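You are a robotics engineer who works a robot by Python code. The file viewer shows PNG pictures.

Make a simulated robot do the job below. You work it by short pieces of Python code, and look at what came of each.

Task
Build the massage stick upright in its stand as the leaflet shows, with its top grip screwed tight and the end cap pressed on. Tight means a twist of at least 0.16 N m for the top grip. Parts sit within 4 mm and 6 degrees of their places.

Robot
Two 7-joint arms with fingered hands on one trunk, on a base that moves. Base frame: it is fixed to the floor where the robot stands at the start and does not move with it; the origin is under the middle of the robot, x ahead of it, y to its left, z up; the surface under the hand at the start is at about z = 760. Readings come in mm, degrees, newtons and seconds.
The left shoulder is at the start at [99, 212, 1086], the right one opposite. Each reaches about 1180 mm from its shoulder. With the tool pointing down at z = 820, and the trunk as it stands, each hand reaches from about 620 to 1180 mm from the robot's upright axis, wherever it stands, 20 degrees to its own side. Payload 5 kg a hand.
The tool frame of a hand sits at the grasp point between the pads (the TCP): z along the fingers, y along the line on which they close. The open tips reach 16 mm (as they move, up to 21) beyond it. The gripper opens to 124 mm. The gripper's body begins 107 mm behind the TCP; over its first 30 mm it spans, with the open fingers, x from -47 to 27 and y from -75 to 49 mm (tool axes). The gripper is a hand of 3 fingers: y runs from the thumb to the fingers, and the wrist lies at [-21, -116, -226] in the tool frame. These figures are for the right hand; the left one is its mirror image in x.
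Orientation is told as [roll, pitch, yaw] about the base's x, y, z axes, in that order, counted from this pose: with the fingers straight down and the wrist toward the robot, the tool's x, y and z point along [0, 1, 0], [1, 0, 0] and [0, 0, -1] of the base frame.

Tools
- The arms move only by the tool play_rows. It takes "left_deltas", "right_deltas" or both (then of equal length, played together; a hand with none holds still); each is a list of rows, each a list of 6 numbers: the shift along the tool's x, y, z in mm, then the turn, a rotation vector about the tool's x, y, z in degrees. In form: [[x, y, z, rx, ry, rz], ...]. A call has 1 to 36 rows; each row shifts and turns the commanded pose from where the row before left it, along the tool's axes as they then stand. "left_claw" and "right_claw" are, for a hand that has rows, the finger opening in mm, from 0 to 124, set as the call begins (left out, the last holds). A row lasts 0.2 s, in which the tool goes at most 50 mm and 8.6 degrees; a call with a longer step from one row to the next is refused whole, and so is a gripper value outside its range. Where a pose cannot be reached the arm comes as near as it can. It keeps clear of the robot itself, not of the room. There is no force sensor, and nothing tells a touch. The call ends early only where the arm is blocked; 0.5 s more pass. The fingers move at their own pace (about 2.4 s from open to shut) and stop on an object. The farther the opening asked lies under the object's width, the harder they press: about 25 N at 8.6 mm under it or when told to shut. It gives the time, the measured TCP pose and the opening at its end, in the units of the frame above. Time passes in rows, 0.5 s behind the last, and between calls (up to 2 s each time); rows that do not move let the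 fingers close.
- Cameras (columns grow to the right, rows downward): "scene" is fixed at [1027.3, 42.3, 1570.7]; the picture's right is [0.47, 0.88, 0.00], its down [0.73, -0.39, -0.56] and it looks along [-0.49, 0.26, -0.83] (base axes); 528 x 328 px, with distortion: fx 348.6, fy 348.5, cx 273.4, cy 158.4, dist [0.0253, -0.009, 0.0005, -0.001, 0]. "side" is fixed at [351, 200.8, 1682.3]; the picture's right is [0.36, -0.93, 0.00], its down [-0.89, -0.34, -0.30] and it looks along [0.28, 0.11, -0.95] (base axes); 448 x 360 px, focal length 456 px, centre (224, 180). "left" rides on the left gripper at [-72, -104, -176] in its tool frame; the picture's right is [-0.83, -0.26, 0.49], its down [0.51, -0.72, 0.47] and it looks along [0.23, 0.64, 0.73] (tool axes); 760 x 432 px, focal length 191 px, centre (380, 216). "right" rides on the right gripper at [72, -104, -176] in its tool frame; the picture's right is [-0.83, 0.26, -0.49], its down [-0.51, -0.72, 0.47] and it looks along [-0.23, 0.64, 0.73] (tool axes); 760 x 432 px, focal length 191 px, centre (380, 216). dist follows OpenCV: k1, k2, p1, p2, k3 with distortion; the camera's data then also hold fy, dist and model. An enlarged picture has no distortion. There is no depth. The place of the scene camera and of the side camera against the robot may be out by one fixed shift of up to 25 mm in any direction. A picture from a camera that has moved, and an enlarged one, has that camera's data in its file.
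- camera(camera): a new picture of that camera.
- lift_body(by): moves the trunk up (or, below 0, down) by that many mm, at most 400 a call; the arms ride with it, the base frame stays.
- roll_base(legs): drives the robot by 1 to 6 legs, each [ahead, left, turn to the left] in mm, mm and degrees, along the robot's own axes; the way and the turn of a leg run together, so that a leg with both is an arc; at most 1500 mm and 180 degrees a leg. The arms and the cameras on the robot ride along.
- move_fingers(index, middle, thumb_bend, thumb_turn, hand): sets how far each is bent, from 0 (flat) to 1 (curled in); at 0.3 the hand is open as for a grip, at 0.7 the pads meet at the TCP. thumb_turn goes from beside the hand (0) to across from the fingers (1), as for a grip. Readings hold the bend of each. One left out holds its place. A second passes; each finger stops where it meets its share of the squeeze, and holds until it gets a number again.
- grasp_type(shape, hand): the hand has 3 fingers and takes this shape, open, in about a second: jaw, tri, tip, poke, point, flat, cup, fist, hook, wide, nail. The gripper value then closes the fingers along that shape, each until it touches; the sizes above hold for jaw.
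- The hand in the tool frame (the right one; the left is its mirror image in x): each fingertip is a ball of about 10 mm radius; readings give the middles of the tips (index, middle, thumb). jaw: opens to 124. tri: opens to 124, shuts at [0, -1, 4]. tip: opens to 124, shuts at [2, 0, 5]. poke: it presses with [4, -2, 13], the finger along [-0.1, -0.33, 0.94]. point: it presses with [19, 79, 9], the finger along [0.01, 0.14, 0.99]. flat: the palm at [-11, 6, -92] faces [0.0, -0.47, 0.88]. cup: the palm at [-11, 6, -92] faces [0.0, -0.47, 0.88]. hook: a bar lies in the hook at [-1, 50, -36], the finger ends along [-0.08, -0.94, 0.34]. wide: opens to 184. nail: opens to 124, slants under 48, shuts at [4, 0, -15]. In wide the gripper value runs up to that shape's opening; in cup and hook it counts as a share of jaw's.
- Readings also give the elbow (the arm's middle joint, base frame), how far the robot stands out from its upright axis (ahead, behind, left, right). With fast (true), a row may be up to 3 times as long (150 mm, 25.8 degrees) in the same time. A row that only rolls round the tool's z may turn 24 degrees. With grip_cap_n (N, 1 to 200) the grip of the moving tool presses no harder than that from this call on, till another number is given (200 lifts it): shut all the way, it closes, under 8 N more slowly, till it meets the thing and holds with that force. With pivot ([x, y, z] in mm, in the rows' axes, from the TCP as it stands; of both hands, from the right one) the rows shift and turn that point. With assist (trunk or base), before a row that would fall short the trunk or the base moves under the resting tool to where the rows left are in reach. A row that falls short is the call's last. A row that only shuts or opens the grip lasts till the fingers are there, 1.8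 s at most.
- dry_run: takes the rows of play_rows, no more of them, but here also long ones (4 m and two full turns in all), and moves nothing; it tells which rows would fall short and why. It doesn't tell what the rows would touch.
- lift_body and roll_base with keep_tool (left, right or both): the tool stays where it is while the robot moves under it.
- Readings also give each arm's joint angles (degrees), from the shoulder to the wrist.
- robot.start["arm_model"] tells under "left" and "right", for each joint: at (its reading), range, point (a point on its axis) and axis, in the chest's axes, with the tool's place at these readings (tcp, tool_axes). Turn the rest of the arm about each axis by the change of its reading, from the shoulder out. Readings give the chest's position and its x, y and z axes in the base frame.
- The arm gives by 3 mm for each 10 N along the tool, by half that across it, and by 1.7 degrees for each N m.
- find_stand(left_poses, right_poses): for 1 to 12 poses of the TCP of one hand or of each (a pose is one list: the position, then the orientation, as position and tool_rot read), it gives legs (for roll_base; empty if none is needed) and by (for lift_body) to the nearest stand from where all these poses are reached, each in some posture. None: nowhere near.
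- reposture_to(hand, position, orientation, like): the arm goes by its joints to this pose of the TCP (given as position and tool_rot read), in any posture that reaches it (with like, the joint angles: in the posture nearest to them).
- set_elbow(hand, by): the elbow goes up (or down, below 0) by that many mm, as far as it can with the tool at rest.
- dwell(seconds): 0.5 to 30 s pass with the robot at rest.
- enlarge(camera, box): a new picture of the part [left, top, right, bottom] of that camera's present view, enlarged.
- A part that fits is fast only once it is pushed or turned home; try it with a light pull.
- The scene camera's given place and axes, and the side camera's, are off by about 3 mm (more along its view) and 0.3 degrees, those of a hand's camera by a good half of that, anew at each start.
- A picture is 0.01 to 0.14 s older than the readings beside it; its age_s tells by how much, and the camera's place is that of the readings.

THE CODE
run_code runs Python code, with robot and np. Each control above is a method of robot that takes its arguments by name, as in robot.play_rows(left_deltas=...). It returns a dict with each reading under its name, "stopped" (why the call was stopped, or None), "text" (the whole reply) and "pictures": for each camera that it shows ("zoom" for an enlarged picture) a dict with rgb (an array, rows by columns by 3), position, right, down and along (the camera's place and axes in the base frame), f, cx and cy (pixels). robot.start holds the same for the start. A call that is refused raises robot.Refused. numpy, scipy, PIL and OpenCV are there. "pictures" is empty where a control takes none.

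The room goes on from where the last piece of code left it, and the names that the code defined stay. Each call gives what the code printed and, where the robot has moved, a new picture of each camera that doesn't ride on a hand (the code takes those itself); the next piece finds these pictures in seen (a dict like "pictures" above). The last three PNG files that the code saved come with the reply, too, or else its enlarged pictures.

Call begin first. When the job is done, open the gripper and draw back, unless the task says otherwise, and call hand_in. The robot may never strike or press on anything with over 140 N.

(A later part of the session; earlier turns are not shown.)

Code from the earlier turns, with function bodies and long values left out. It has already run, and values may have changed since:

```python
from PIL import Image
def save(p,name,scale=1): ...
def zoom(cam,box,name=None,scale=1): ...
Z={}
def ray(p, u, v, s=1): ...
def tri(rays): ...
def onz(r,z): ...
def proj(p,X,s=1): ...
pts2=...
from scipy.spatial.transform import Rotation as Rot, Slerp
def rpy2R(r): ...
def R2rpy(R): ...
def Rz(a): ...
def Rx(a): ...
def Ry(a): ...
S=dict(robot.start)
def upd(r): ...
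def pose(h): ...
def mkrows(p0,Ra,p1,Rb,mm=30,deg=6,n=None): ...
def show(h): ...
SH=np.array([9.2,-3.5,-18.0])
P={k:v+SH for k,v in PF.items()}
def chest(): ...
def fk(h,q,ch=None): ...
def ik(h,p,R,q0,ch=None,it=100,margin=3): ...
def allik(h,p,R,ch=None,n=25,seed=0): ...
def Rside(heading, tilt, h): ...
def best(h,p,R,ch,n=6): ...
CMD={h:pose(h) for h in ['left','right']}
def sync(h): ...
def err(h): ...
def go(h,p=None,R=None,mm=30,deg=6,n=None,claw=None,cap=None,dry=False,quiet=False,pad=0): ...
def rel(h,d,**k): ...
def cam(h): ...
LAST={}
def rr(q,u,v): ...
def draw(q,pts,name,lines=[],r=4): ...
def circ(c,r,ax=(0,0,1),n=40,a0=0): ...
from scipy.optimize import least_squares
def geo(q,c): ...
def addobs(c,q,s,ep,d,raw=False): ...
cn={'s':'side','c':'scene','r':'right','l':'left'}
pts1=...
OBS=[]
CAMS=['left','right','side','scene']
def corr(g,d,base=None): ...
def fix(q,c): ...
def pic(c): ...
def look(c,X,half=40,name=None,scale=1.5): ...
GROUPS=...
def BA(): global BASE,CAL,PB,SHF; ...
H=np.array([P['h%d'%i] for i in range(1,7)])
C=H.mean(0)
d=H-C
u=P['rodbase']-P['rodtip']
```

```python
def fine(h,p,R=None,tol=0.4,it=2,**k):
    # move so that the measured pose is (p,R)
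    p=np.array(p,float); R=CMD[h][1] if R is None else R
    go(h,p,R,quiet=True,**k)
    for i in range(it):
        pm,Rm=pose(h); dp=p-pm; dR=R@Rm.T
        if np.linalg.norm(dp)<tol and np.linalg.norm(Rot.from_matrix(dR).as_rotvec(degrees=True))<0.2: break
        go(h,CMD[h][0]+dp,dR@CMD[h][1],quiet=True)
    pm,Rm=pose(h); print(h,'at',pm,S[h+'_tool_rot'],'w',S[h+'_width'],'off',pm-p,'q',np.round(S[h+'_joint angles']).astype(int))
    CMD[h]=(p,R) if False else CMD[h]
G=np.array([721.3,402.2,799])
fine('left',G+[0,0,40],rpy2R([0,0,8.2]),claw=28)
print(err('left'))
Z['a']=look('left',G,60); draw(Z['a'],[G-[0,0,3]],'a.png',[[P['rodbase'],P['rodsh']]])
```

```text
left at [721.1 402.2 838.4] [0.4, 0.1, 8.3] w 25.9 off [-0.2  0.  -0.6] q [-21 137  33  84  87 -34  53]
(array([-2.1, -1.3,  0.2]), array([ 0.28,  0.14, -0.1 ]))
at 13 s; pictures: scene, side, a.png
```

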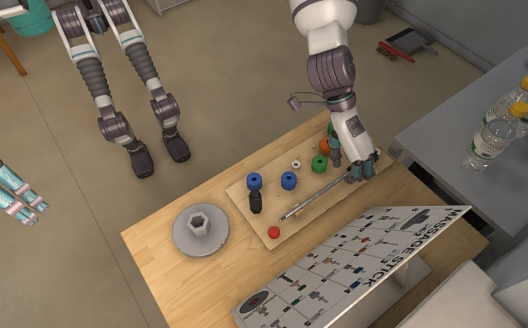

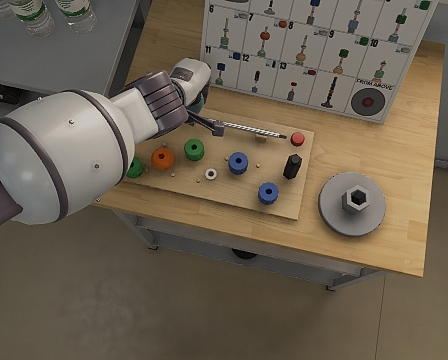

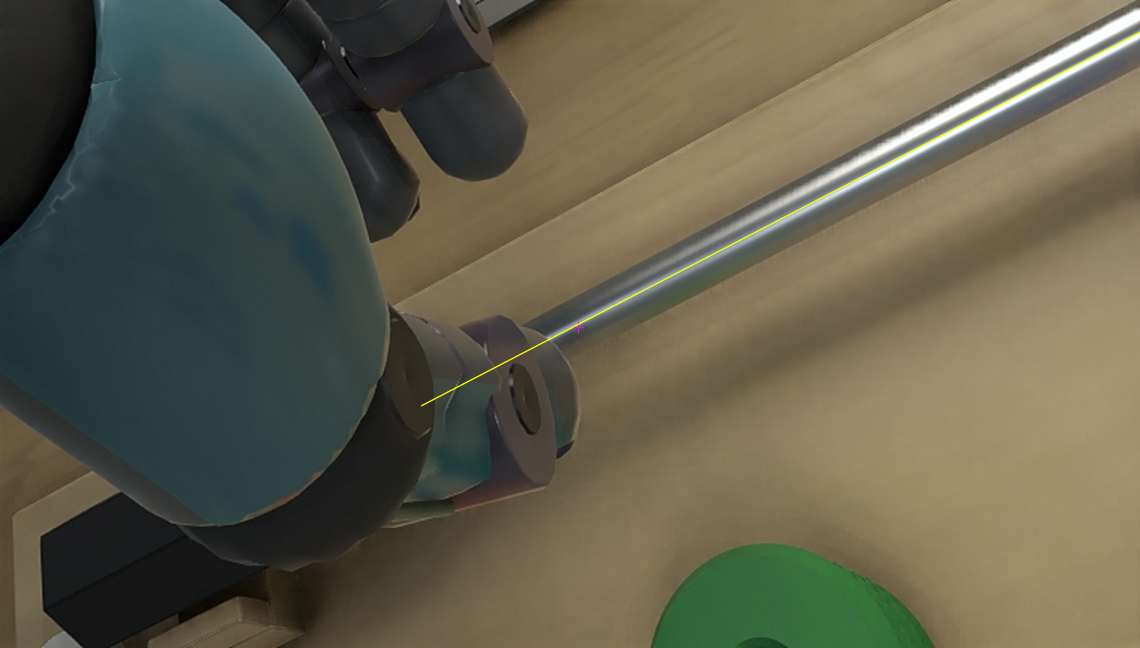

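```python
def fine(h,p,R=None,tol=0.4,it=2,sy=True,quiet=False,**k):
    p=np.array(p,float); R=CMD[h][1] if R is None else R
    if sy: sync(h)
    go(h,p,R,quiet=True,**k)
    for i in range(it):
        pm,Rm=pose(h); dp=p-pm; dR=R@Rm.T
        if np.linalg.norm(dp)<tol and np.linalg.norm(Rot.from_matrix(dR).as_rotvec(degrees=True))<0.2: break
        sync(h); go(h,p,R,quiet=True)
    pm,Rm=pose(h); CMD[h]=(p,R)
    if not quiet: print(h,'at',pm,S[h+'_tool_rot'],'w',S[h+'_width'],'off',pm-p,'q',np.round(S[h+'_joint angles']).astype(int))
def drypath(h,W):
    p,R=pose(h);rows=[]
    for p1,R1 in W:
        rows+=mkrows(p,R,p1,R1,mm=150,deg=25);p,R=np.array(p1,float),R1
    print(len(rows),robot.dry_run(**{h+'_deltas':rows})['text'])
for hd in [-10,-70]:
    drypath('left',[([690,380,1000],rpy2R([0,0,8])),([670,150,1020],Rside(hd,90,'left')),([670,40,960],Rside(hd,90,'left')),([670,40,885],Rside(hd,90,'left'))])
print(S['left_elbow'])
```

```text
9 left hand would fall short: row 7, 8, 9 (row 7: joint 1, 7 at its end (1 is at the shoulder); short by 16.0 mm and 8.0 degrees; another posture of the arm reaches the last pose; with assist the robot looks for a place from which the rows are in reach)
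left fingertips at the last pose, as now bent (base frame): [[679.0, 63.0, 896.0], [679.0, 63.0, 873.0], [670.0, 16.0, 888.0]]
8 every row is in reach
left fingertips at the last pose, as now bent (base frame): [[694.0, 44.0, 896.0], [694.0, 44.0, 873.0], [648.0, 29.0, 888.0]]
[220.8, 524.1, 1253.4]
at 13 s; pictures: scene, side
```

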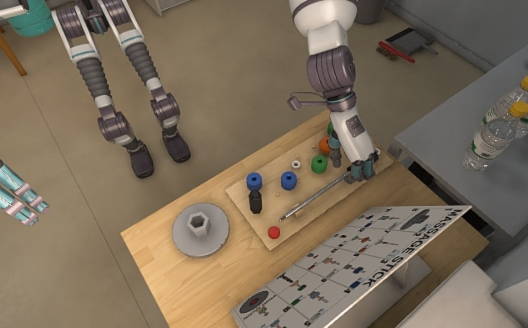

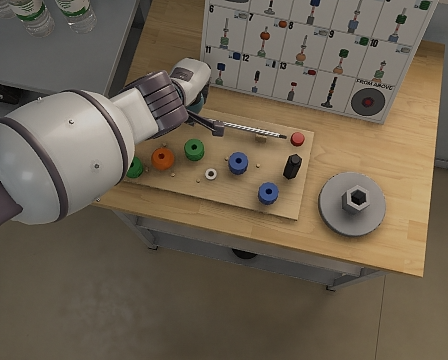

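```python
r=upd(robot.set_elbow(hand='left',by=-330)); show('left')
for hd in [-10,-70]:
    drypath('left',[([690,380,1000],rpy2R([0,0,8])),([670,150,1020],Rside(hd,90,'left')),([670,40,960],Rside(hd,90,'left')),([670,40,885],Rside(hd,90,'left'))])
```

```text
left p [720.7, 402.5, 838.6] rot [-0.3, -0.1, 8.2] w 25.9 q [-66.4, 125.2, 106.0, 84.2, 59.4, -65.3, 40.5] elb [197.7, 583.6, 1030.2]
9 left hand would fall short: row 7, 8, 9 (row 7: joint 1, 7 at its end (1 is at the shoulder); short by 15.0 mm and 7.0 degrees; another posture of the arm reaches the last pose; with assist the robot looks for a place from which the rows are in reach)
left fingertips at the last pose, as now bent (base frame): [[680.0, 62.0, 892.0], [680.0, 62.0, 869.0], [671.0, 15.0, 884.0]]
8 every row is in reach
left fingertips at the last pose, as now bent (base frame): [[695.0, 43.0, 892.0], [695.0, 43.0, 869.0], [649.0, 28.0, 884.0]]
at 16 s; pictures: scene, side
```

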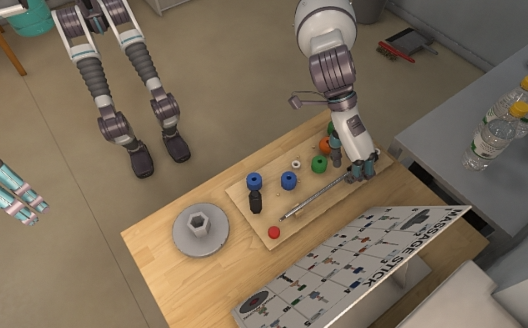

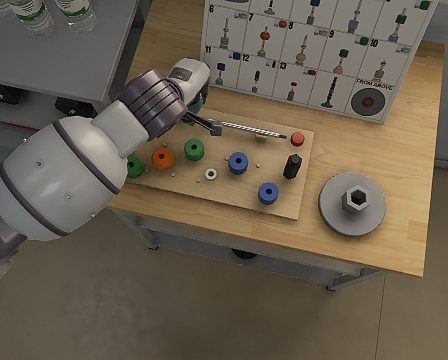

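```python
sync('left'); go('left',[700,400,950]); go('left',[540,400,1020])
q,e,_=ik('left',np.array([540,400,1000.]),rpy2R([0,0,8]),[85,34,-22,79,31,-82,19]); print(q,e)
r=upd(robot.reposture_to(hand='left',position=[540,400,1000],orientation=[0,0,8],like=[float(a) for a in q])); show('left'); sync('left')
for hd in [-10]:
    drypath('left',[(G,rpy2R([0,0,8])),([690,380,1000],rpy2R([0,0,8])),([670,150,1020],Rside(hd,90,'left')),([670,40,960],Rside(hd,90,'left')),([670,40,885],Rside(hd,90,'left'))])
```

```text
left at [701.9, 400.7, 950.2] [0.0, 0.0, 8.4] w 25.9 err [1.9 0.7 0.2] [0.28 0.14 0.2 ] q [-48 123  92  87  69 -69  42]
left at [538.8, 398.0, 1019.6] [0.0, -0.3, 8.3] w 25.9 err [-1.2 -2.  -0.4] [ 0.33 -0.15  0.1 ] q [-38 108  92 112  73 -79  49]
[  85.06   45.73   -9.91  112.01   45.67 -111.37   28.45] 0.04024000513245629
left p [538.5, 399.8, 1000.2] rot [-0.2, -0.1, 8.0] w 25.9 q [102.1, 66.5, -42.6, 112.1, 63.3, -90.6, 43.1] elb [103.0, 641.1, 1023.8]
11 every row is in reach
left fingertips at the last pose, as now bent (base frame): [[680.0, 62.0, 891.0], [680.0, 62.0, 868.0], [671.0, 16.0, 883.0]]
at 28 s; pictures: scene, side
```

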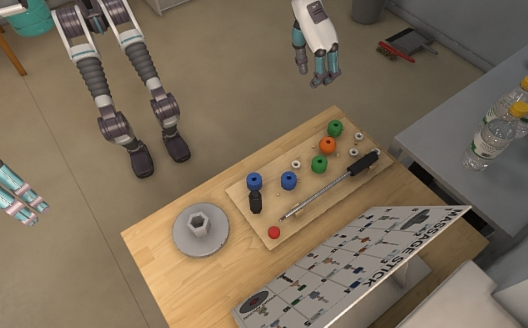

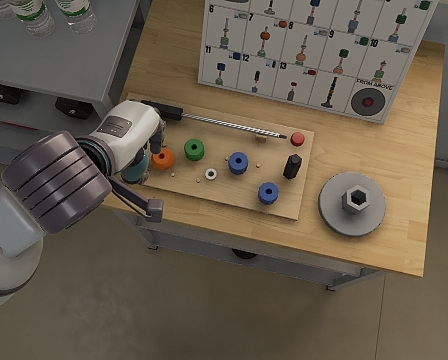

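```python
Rg=rpy2R([0,0,8.2])
fine('left',G+[0,0,50],Rg)
fine('left',G,Rg,mm=10)
print(S['left_fingertips'],S['left_elbow'])
Z['a']=look('left',G,45); draw(Z['a'],[G-[0,0,3]],'a.png',[[P['rodbase'],P['rodsh']]])
Z['b']=look('right',G,45,'b.png')
```

```text
left at [720.6 401.2 848.3] [-0.3, 0.2, 8.0] w 25.9 off [-0.7 -1.  -0.7] q [100  50 -50  84  51 -75  33]
left at [721.9 401.4 798.5] [-0.2, 0.3, 8.0] w 25.9 off [ 0.6 -0.8 -0.5] q [ 97  50 -52  84  50 -71  35]
[[-7.7, 23.6, 5.5], [15.1, 22.9, 5.4], [-0.5, -23.9, 4.3]] [196.4, 559.3, 945.9]
at 34 s; pictures: scene, side, a.png, b.png
```

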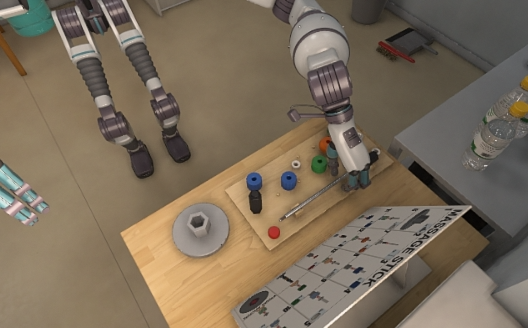

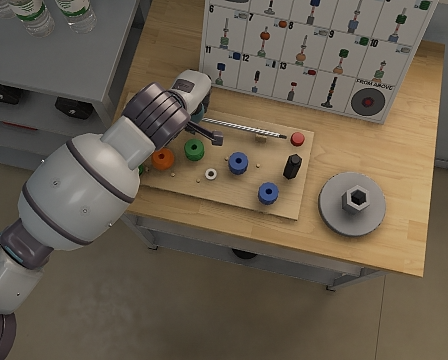

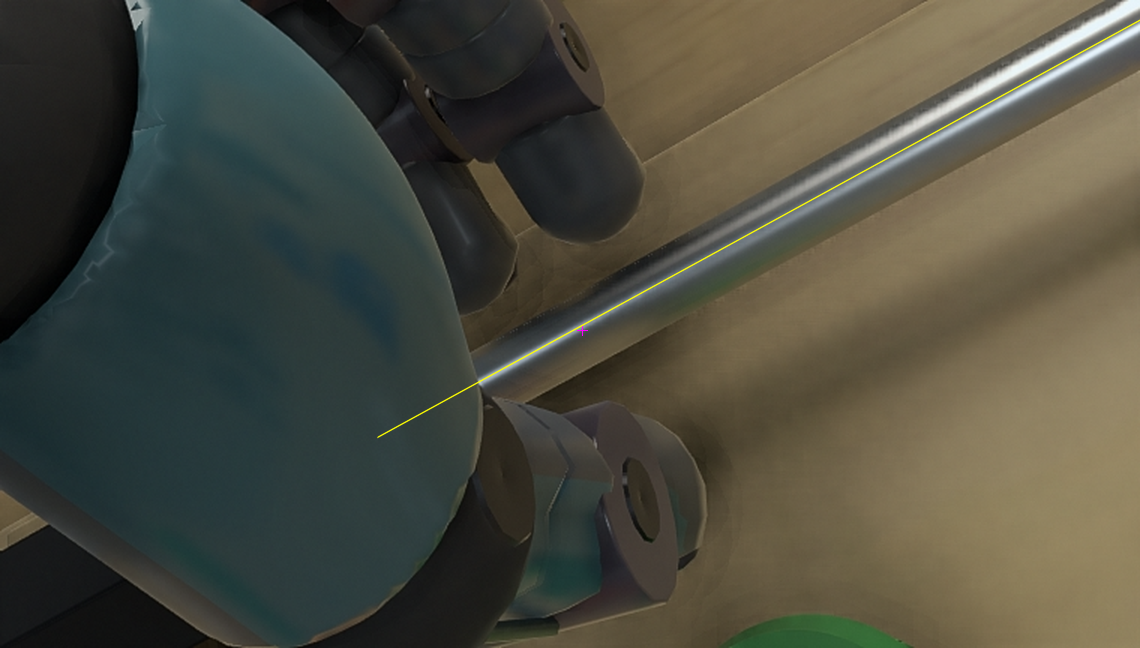

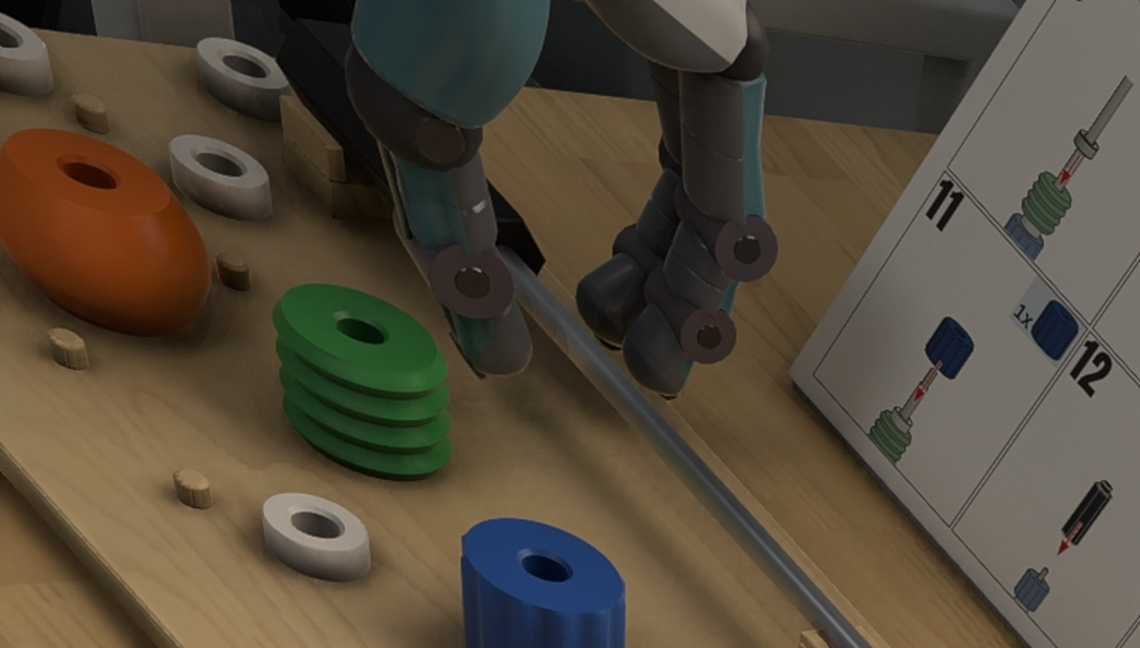

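```python
def grip(h,w,cap=None,n=1):
    kw={h+'_deltas':[[0.]*6]*n,h+'_claw':w}
    if cap is not None: kw['grip_cap_n']=cap
    r=upd(robot.play_rows(**kw)); print(h,'w',S[h+'_width'],'tips',S[h+'_fingertips'],'p',S[h+'_position'],S[h+'_tool_rot'])
grip('left',0); grip('left',0,n=3)
sync('left'); rel('left',[0,0,18],mm=6)
print(S['left_fingertips'])
Z['a']=look('left',G+[0,-20,18],60,'a.png')
Z['b']=look('right',G+[0,-40,18],80,'b.png')
```

```text
left w 4.8 tips [[-8.2, 10.1, 4.2], [15.4, 12.1, 4.3], [0.0, -12.0, 3.2]] p [721.6, 402.7, 798.8] [-0.2, 0.3, 8.0]
left w 4.8 tips [[-8.2, 10.1, 4.2], [15.4, 12.1, 4.3], [0.0, -12.0, 3.2]] p [721.6, 402.3, 799.2] [-0.2, 0.3, 8.0]
left at [721.4, 402.0, 817.3] [-0.3, 0.3, 7.9] w 4.9 err [-0.2 -0.3  0.1] [-0.1  -0.01 -0.1 ] q [ 98  50 -51  84  50 -73  34]
[[-8.2, 10.1, 4.2], [14.9, 13.3, 3.7], [0.0, -12.0, 3.2]]
at 38 s; pictures: scene, side, a.png, b.png
```

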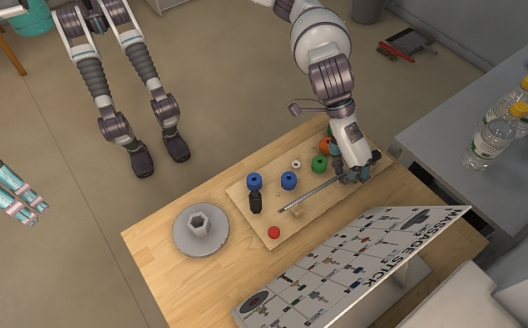

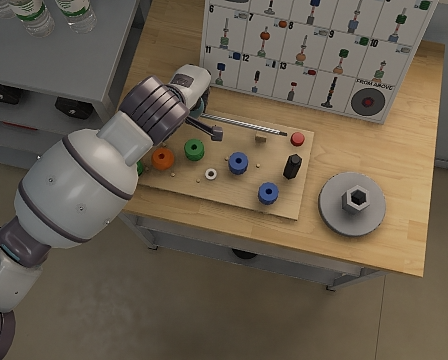

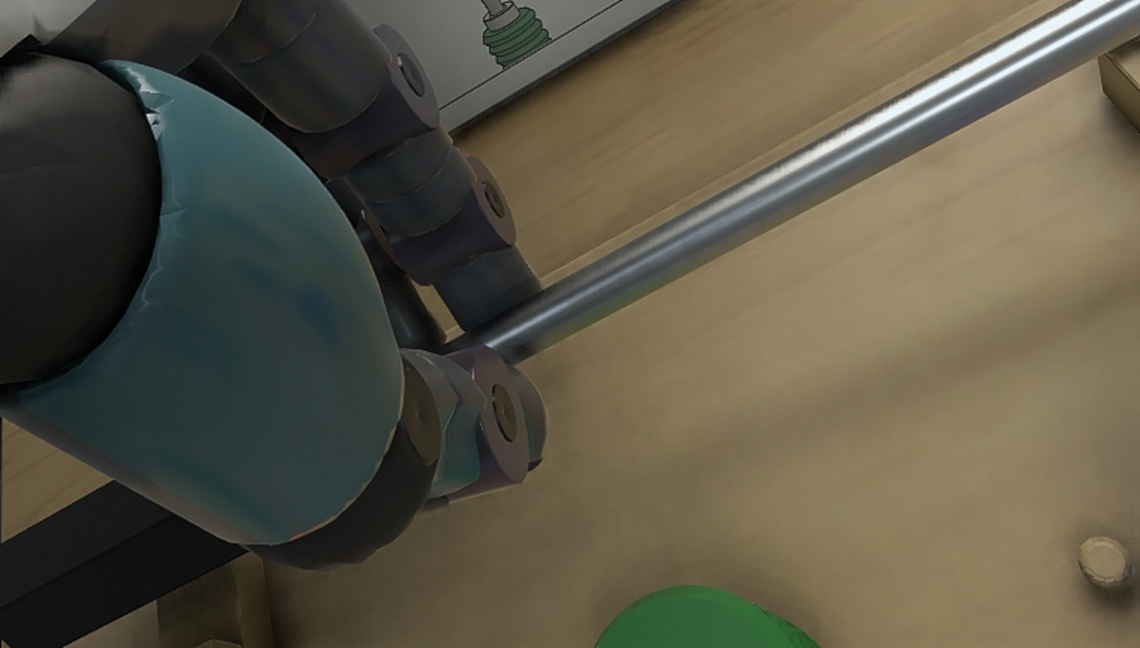

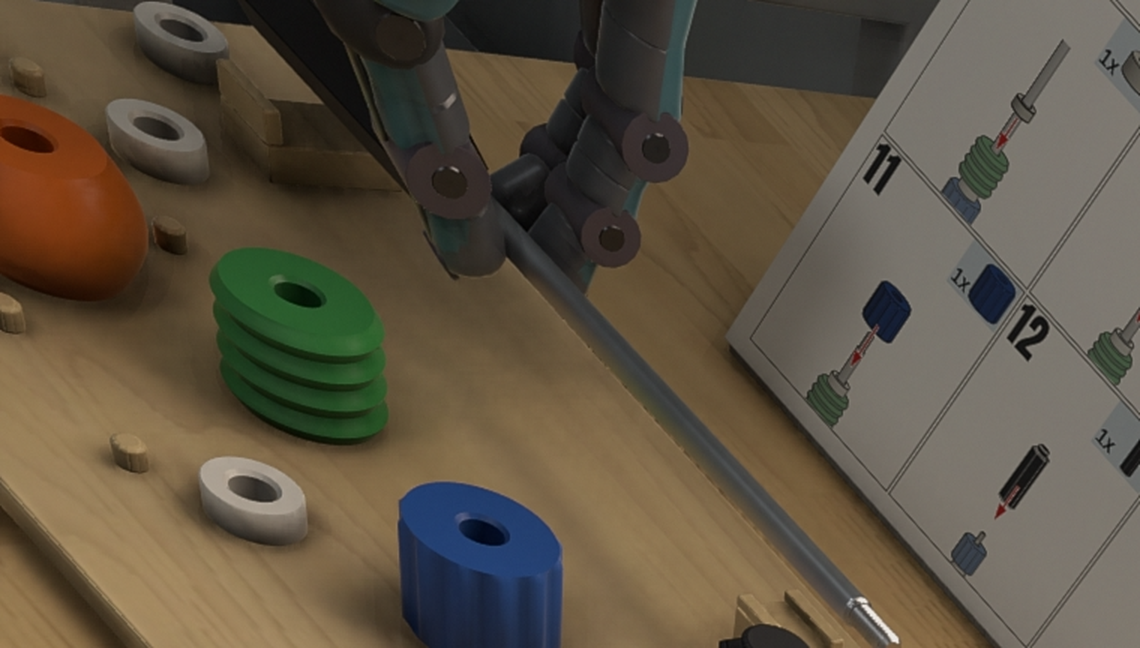

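```python
rel('left',[0,0,50],mm=10)
print(S['left_fingertips'])
p,R=pose('left'); tip=p+R@[-192,0,3]; bot=p+R@[115,0,3]
Z['a']=look('scene',p+[10,-40,0],130); draw(Z['a'],[tip,bot],'a.png',[[tip,bot]])
Z['b']=look('right',p+[0,-40,0],110); draw(Z['b'],[tip,bot],'b.png',[[tip,bot]])
Z['c']=look('left',p+[0,-20,0],130); draw(Z['c'],[tip,bot],'c.png',[[tip,bot]])
```

```text
left at [721.6, 402.5, 866.8] [-0.1, 0.0, 8.0] w 4.8 err [ 0.   0.2 -0.4] [ 0.14 -0.28 -0.  ] q [101  50 -51  84  52 -76  33]
[[-8.2, 10.1, 4.2], [16.2, 12.9, 5.6], [0.0, -12.0, 3.2]]
at 40 s; pictures: scene, side, a.png, b.png, c.png
```

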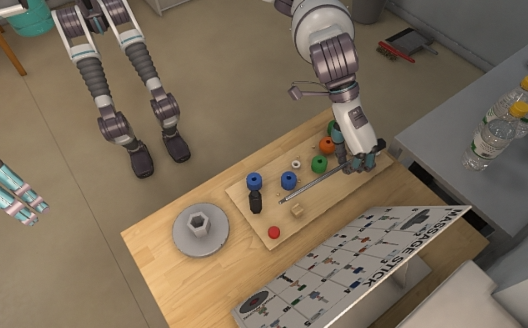

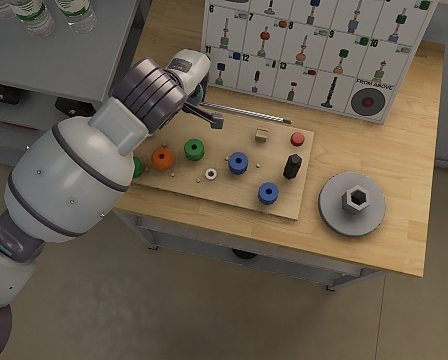

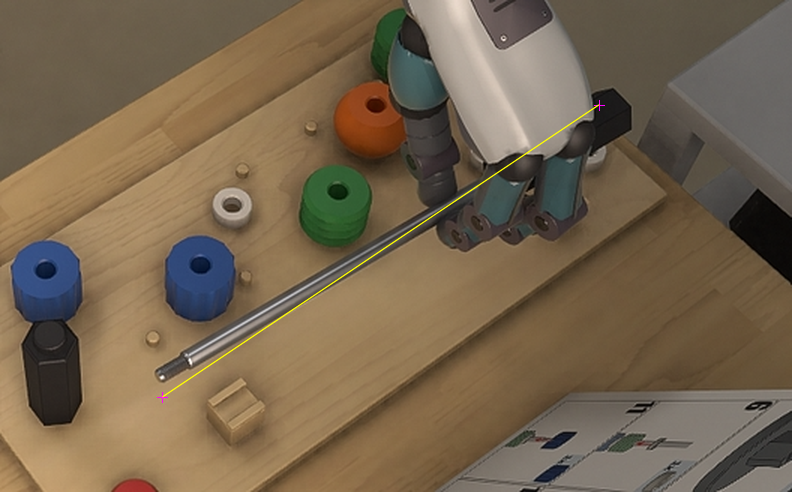

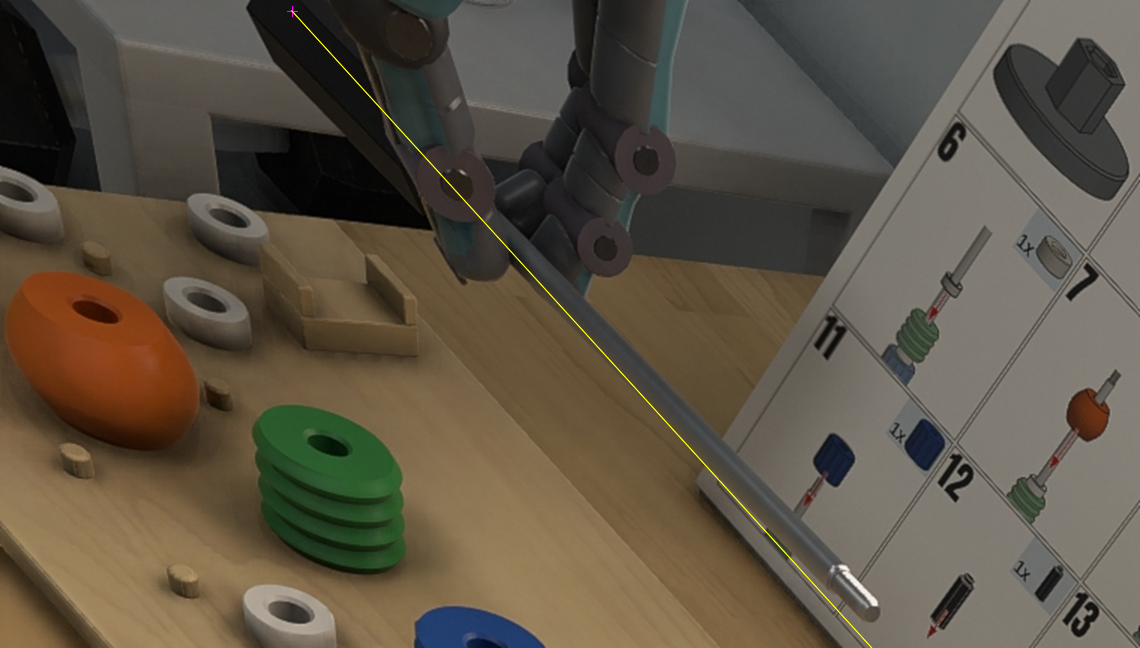

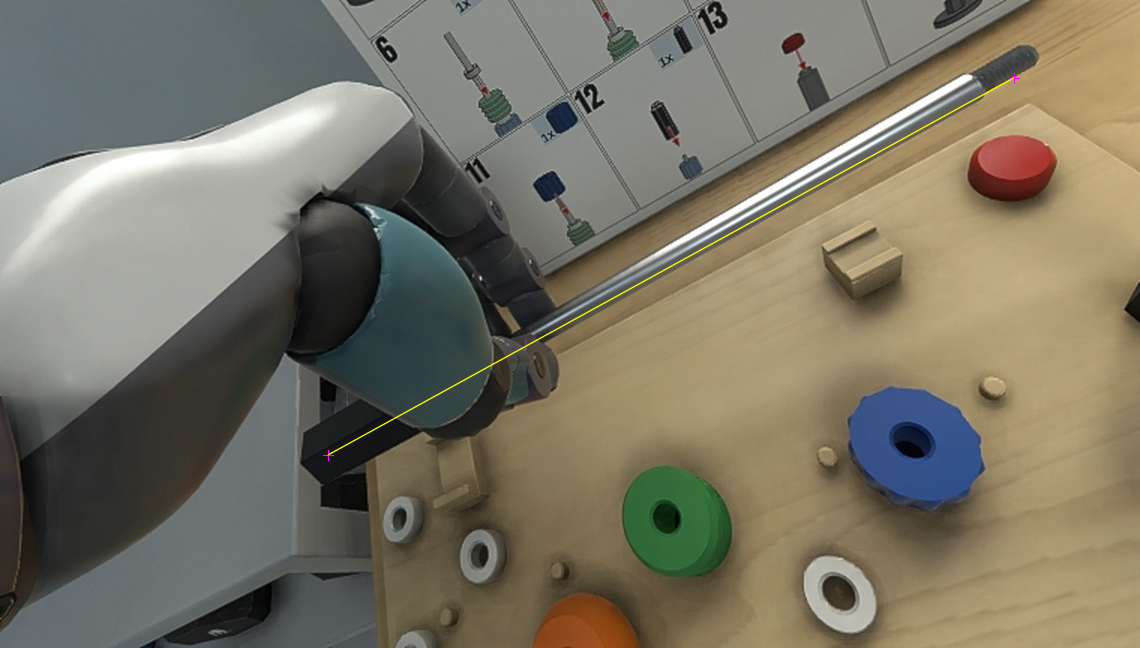

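```python
go('left',[700,370,990],mm=20)
go('left',[680,200,1020],Rside(-50,70,'left'),mm=15,deg=4)
go('left',[670,40,990],Rside(-10,90,'left'),mm=15,deg=4)
print(S['left_fingertips'],S['left_elbow'])
p,R=pose('left'); tip=p+R@[-192,0,3]; bot=p+R@[115,0,3]
Z['a']=look('scene',p+[0,0,0],170); draw(Z['a'],[tip,bot],'a.png',[[tip,bot]])
Z['b']=look('right',p+[0,0,0],200); draw(Z['b'],[tip,bot],'b.png',[[tip,bot]])
Z['c']=look('left',p+[0,0,0],200); draw(Z['c'],[tip,bot],'c.png',[[tip,bot]])
```

```text
left at [699.1, 369.9, 987.5] [-0.1, 0.0, 8.0] w 4.7 err [-0.9 -0.1 -2.5] [ 0.14 -0.28 -0.  ] q [110  49 -49  88  54 -88  35]
left at [679.6, 198.9, 1018.1] [-70.0, -0.3, 39.8] w 4.4 err [-0.4 -1.1 -1.9] [ 0.19 -0.23 -0.2 ] q [ 78  44 -27 115  28 -59 110]
left at [669.7, 39.0, 986.3] [-90.3, -0.1, 80.2] w 4.4 err [-0.3 -1.  -3.7] [ 0.05 -0.31  0.2 ] q [ 72   8 -41 108 -50 -84 143]
[[-7.1, 9.8, 4.9], [14.9, 11.4, 4.8], [-0.7, -11.8, 2.8]] [203.8, 259.6, 719.3]
at 49 s; pictures: scene, side, a.png, b.png, c.png
```

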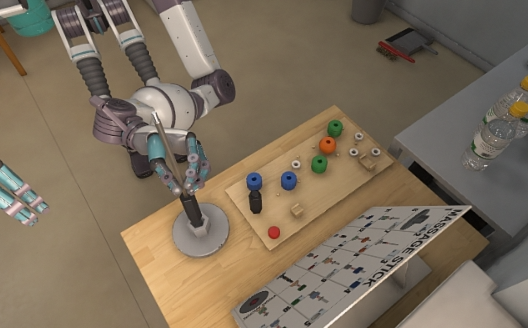

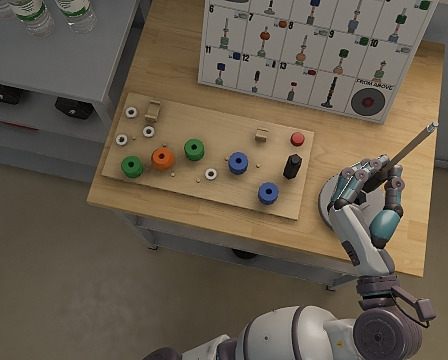

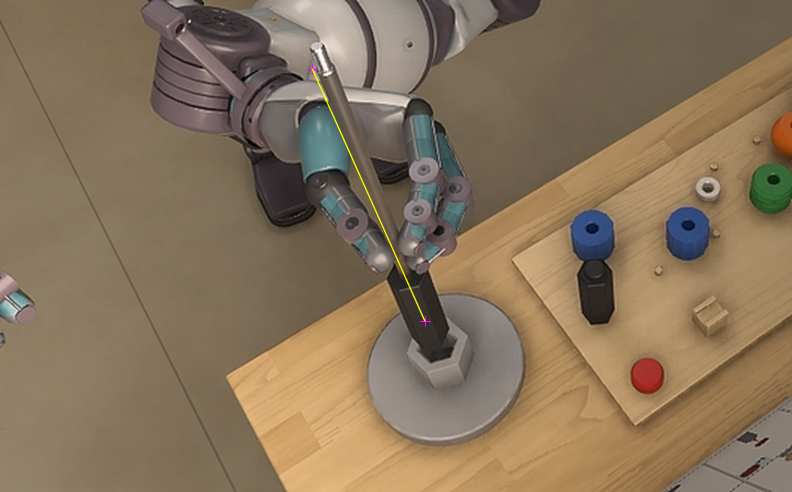

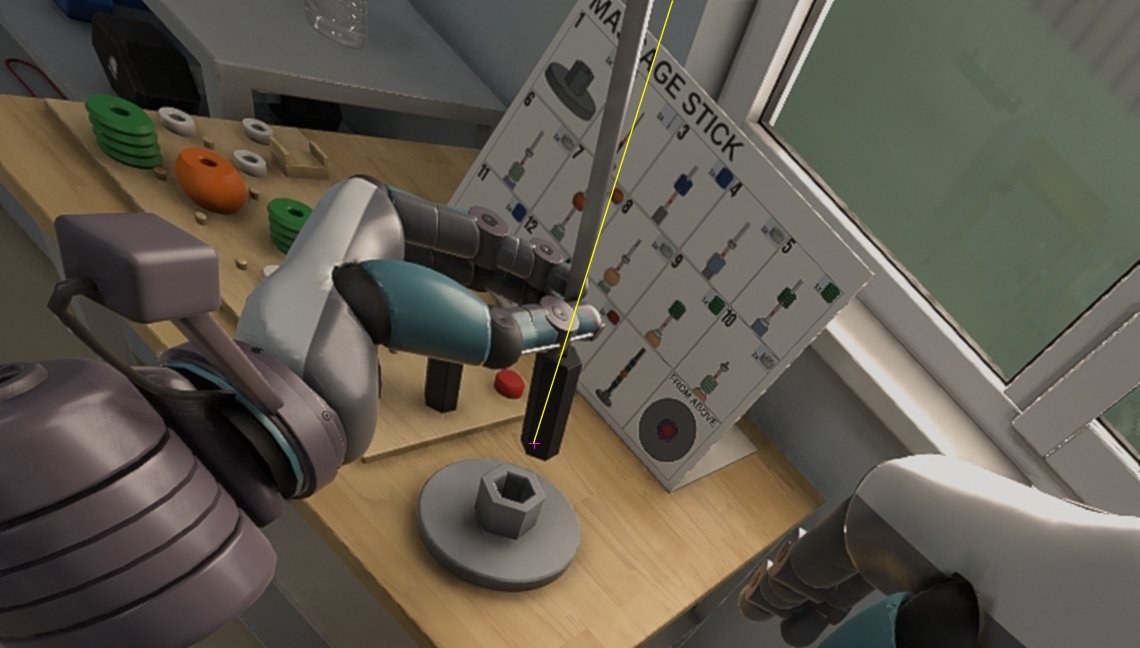

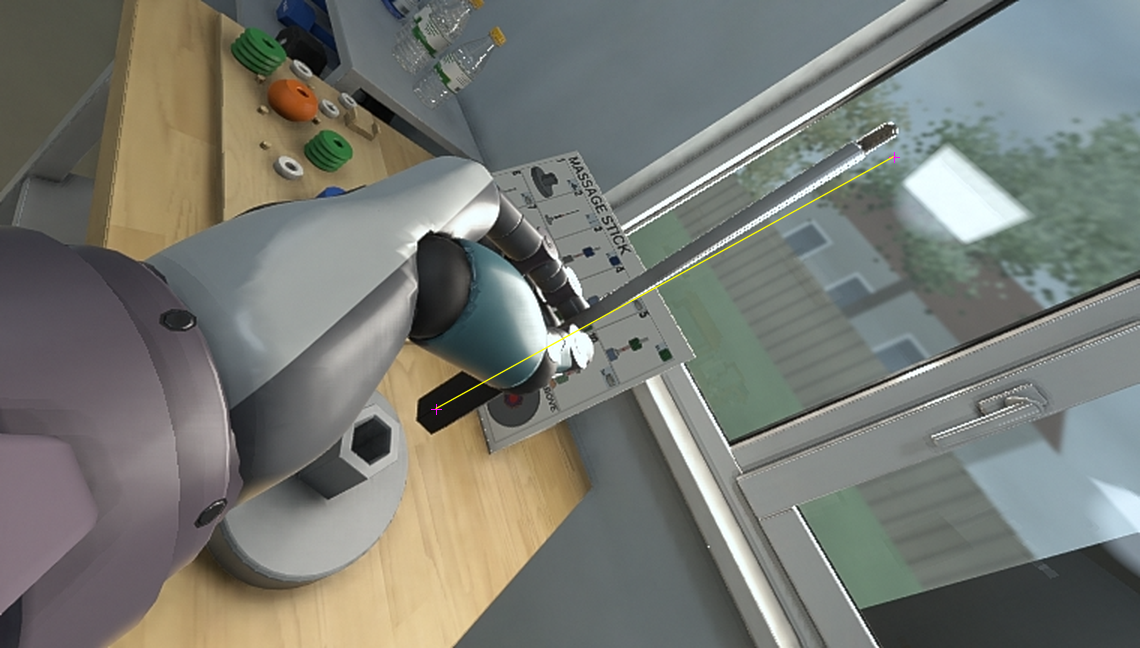

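```python
T1=look('left',tip,25); T2=look('scene',tip,25,scale=1.5); T3=look('side',tip,25)
def montage(qs,name,h=480,lines=None,pts=None):
    ims=[]
    for q in qs:
        draw(q,pts or [],'/tmp/_m.png',lines or []); ims.append(np.array(Image.open('/tmp/_m.png')))
    Hh=max(i.shape[0] for i in ims); out=np.concatenate([np.pad(i,((0,Hh-i.shape[0]),(0,0),(0,0))) for i in ims],1); Image.fromarray(out).save(name)
Z['a']=look('left',[672,40,845],50,'a.png')
Z['b']=look('right',[672,40,850],60,'b.png')
Z['c']=look('scene',[672,40,860],45,'c.png',2)
print(tri([rr(T1,*proj(T1,tip,1.5))]+[rr(T2,*proj(T2,tip,1.5))]))
```

```text
(array([ 671.61,   38.33, 1178.31]), [0.0, 0.0])
at 49 s; pictures: a.png, b.png, c.png
```

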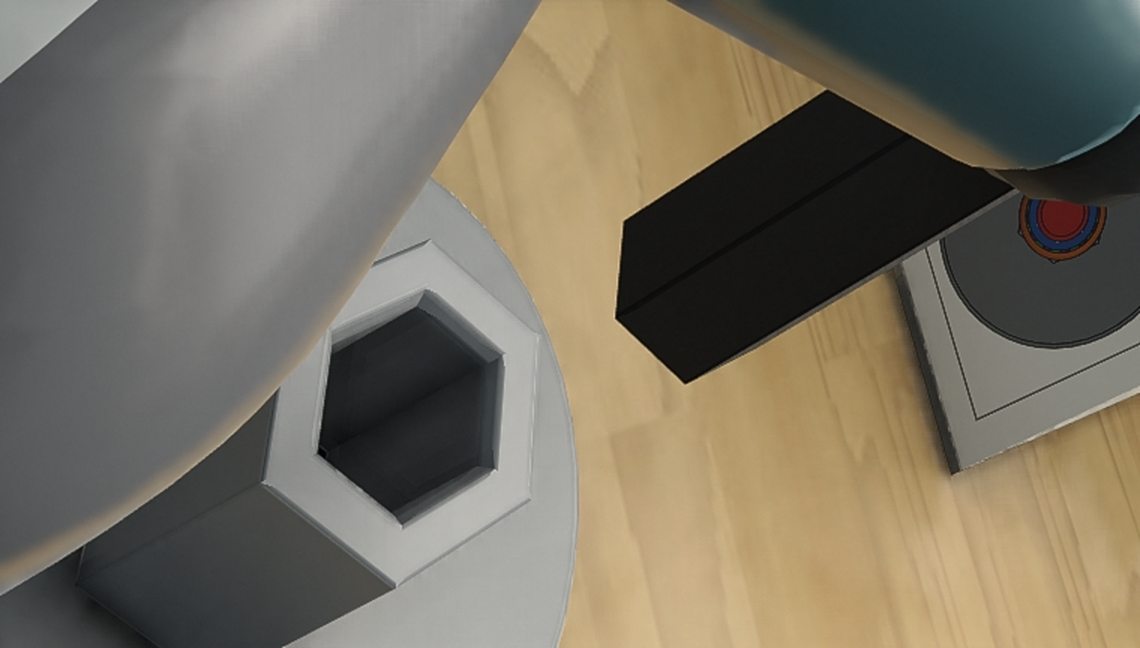

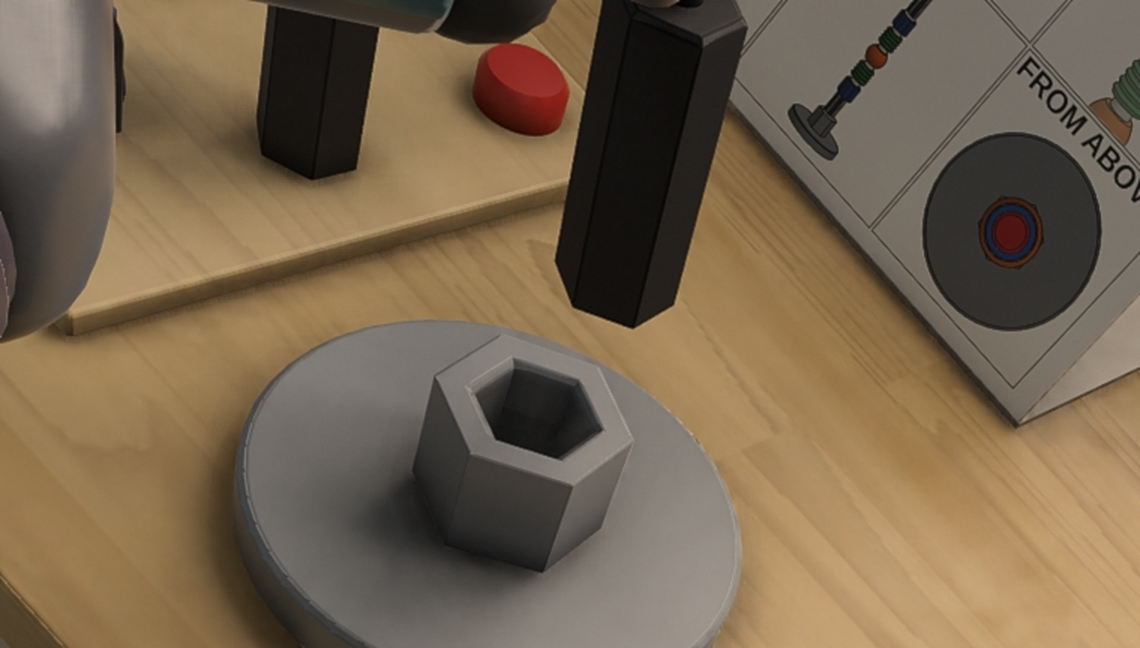

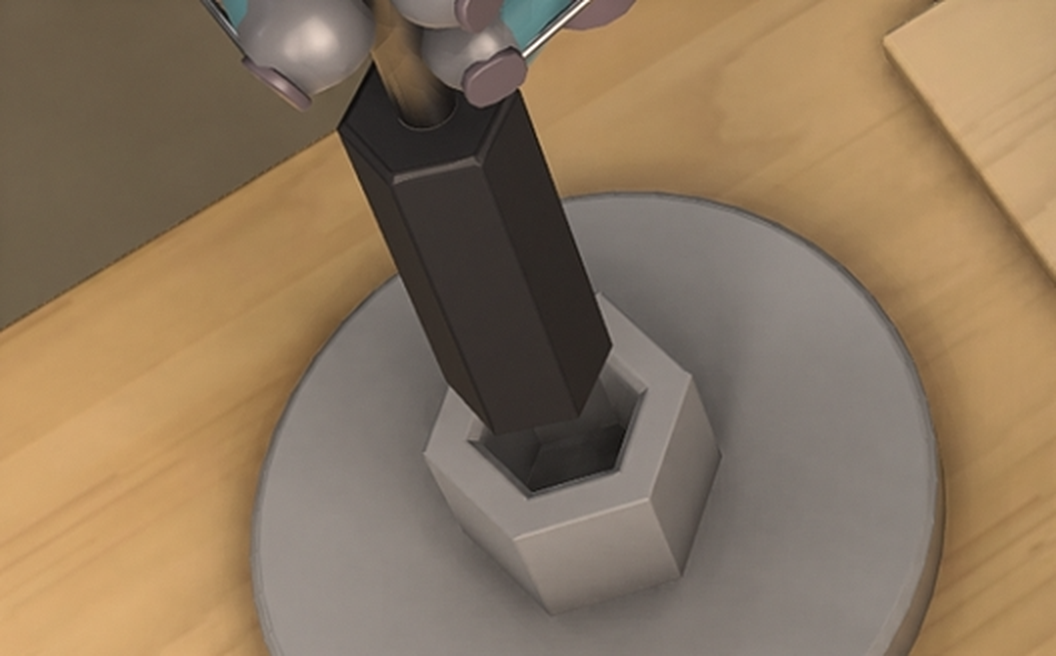

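```python
save(T1,'a.png',1.5);save(T2,'b.png',1.5);save(T3,'c.png',1.5)
```

```text
at 49 s; pictures: a.png, b.png, c.png
```

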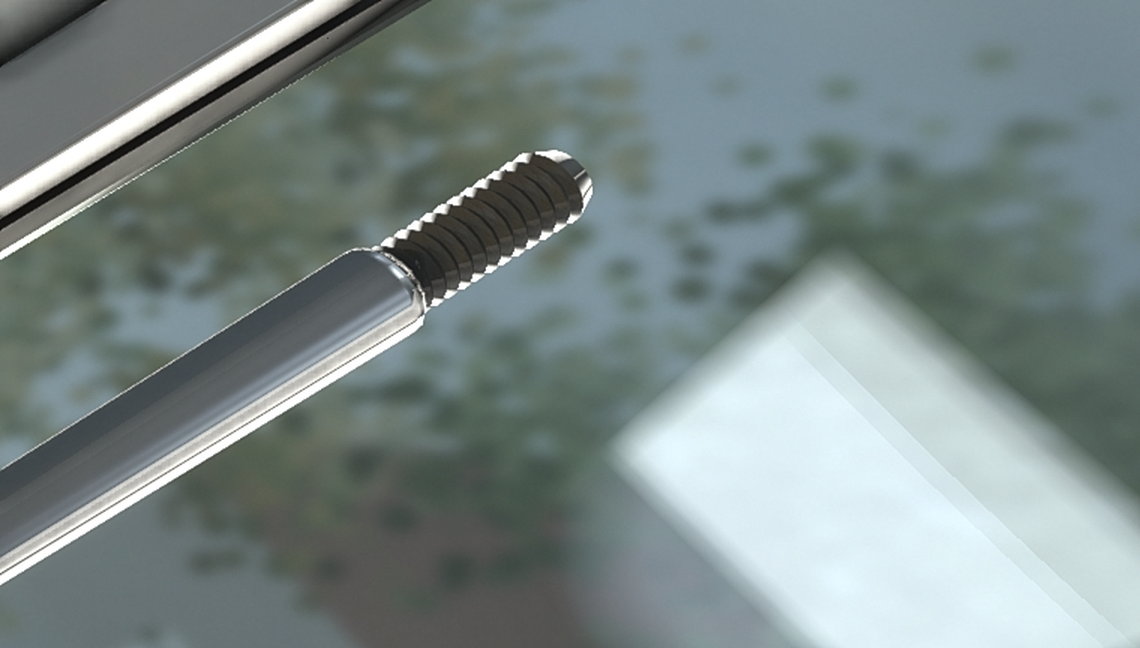

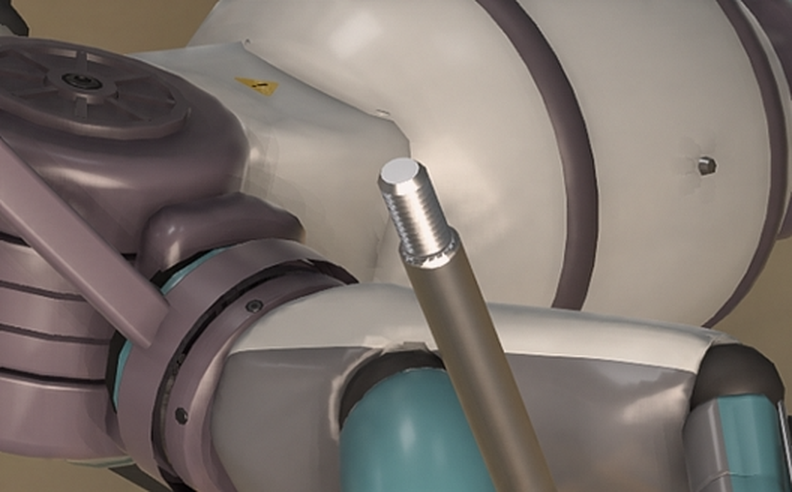

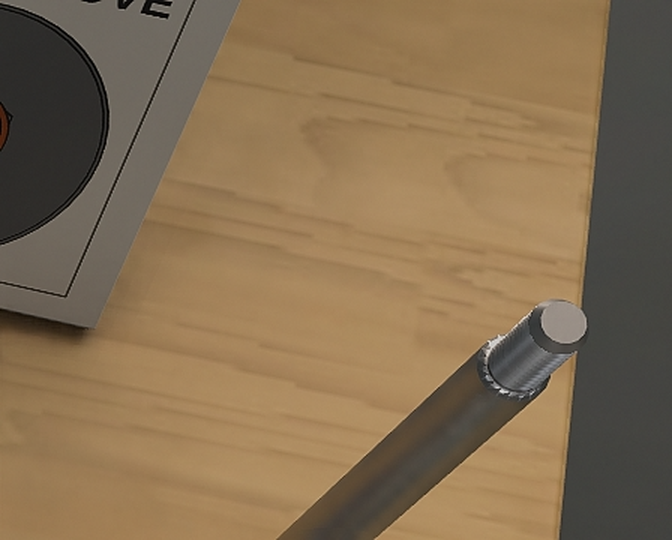

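```python
def hexv(c,r,a,R=np.eye(3)): return np.array(c)+R@np.array([r*np.cos(np.radians(a)),r*np.sin(np.radians(a)),0])
HK={20:'h1',320:'h2',260:'h3',200:'h4',140:'h5',80:'h6'}
def localshift(q,d):
    e=np.array([np.array(uv)-proj(q,P[HK[a]],q['s']) for a,uv in d.items()]); z=(C-q['position'])@q['along']
    print(q['c'],'shift px',e.mean(0),'sd',e.std(0),'mm/px',z/q['f']/q['s']); return e.mean(0)
sa=localshift(Z['a'],{80:(429,240),20:(540,334),320:(530,500),260:(396,587),200:(264,484)})
sb=localshift(Z['b'],{80:(501,334),20:(600,369),320:(634,440),260:(572,485),200:(471,454),140:(436,376)})
sc=localshift(Z['c'],{20:(650,498),320:(516,540),260:(425,454),80:(692,375),140:(600,292)})
tipm,e=tri([rr(T1,570,175),rr(T2,399,170),rr(T3,563,324)]); print('tip',tipm,e)
def fitrod(obs,tipm,x0):
    def res(x):
        ax=tipm-x[:3]; ax/=np.linalg.norm(ax); Rr=Rot.from_rotvec(np.cross([0,0,1],ax)).as_matrix()
        out=[]
        for q,s,d in obs:
            for a,uv in d.items():
                X=hexv(x[:3],x[4],a+x[3],Rr); z=(X-q['position'])@q['along']
                out+=list((proj(q,X,q['s'])+s-uv)*z/q['f']/q['s'])
        return out
    s=least_squares(res,x0); print('fit',s.x,'rms',np.sqrt(np.mean(s.fun**2)),'len',np.linalg.norm(tipm-s.x[:3])); return s.x
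x=fitrod([(Z['a'],sa,{140:(623,222),200:(615,318),260:(686,384)}),(Z['b'],sb,{140:(555,262),200:(573,306),260:(633,329),320:(675,305)}),(Z['c'],sc,{260:(449,385),320:(494,434),20:(578,417),80:(612,346)})],tipm,[675,40,860,0,14])
ax=tipm-x[:3];ax/=np.linalg.norm(ax);print('lean deg',np.degrees(ax[:2]))
for uv in [(426,290),(504,354),(497,469),(401,528),(317,453)]: print(np.linalg.norm((onz(rr(Z['a'],*(np.array(uv)-sa)),C[2])-C)),end=' ')
```

```text
left shift px [-20.11   8.03] sd [1.51 2.88] mm/px 0.1585059060410922
right shift px [ 0.03 -2.06] sd [0.6  0.52] mm/px 0.270769276122983
scene shift px [1.5  0.35] sd [0.79 1.27] mm/px 0.19090982014518265
tip [ 659.34   45.65 1180.66] [0.77, 0.71, 0.22]
fit [680.97  38.87 864.3   -4.9   14.84] rms 0.25777682274654784 len 317.1684846563098
lean deg [-3.91  1.22]
17.747370519607138 18.41795864688319 18.13025164552324 18.02192391720235 17.38427866652989
at 49 s; pictures: none, as the robot has not moved
```

```python
def align(h,bot,ax,yaw,target,**k):
    p,R=pose(h)
    Rc=Rz(-yaw)@Rot.from_rotvec(np.cross(ax,[0,0,1])).as_matrix()
    fine(h,np.array(target)+Rc@(p-bot),Rc@R,**k)
align('left',x[:3],ax,x[3],C+[0,0,10],mm=8,deg=1.5)
tip=C+[0,0,327]
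T1=look('left',tip,25); T2=look('scene',tip,25,scale=1.5); T3=look('side',tip,25)
Z['a']=look('left',C+[0,0,10],35,'a.png')
Z['b']=look('right',C+[0,0,10],40,'b.png')
Z['c']=look('scene',C+[0,0,10],35,'c.png',2)
```

```text
left at [666.9  39.  950.6] [-85.9, -0.8, 84.9] w 4.4 off [-0.07  1.88  0.5 ] q [ 71   6 -42 106 -52 -89 141]
at 51 s; pictures: scene, side, a.png, b.png, c.png
```

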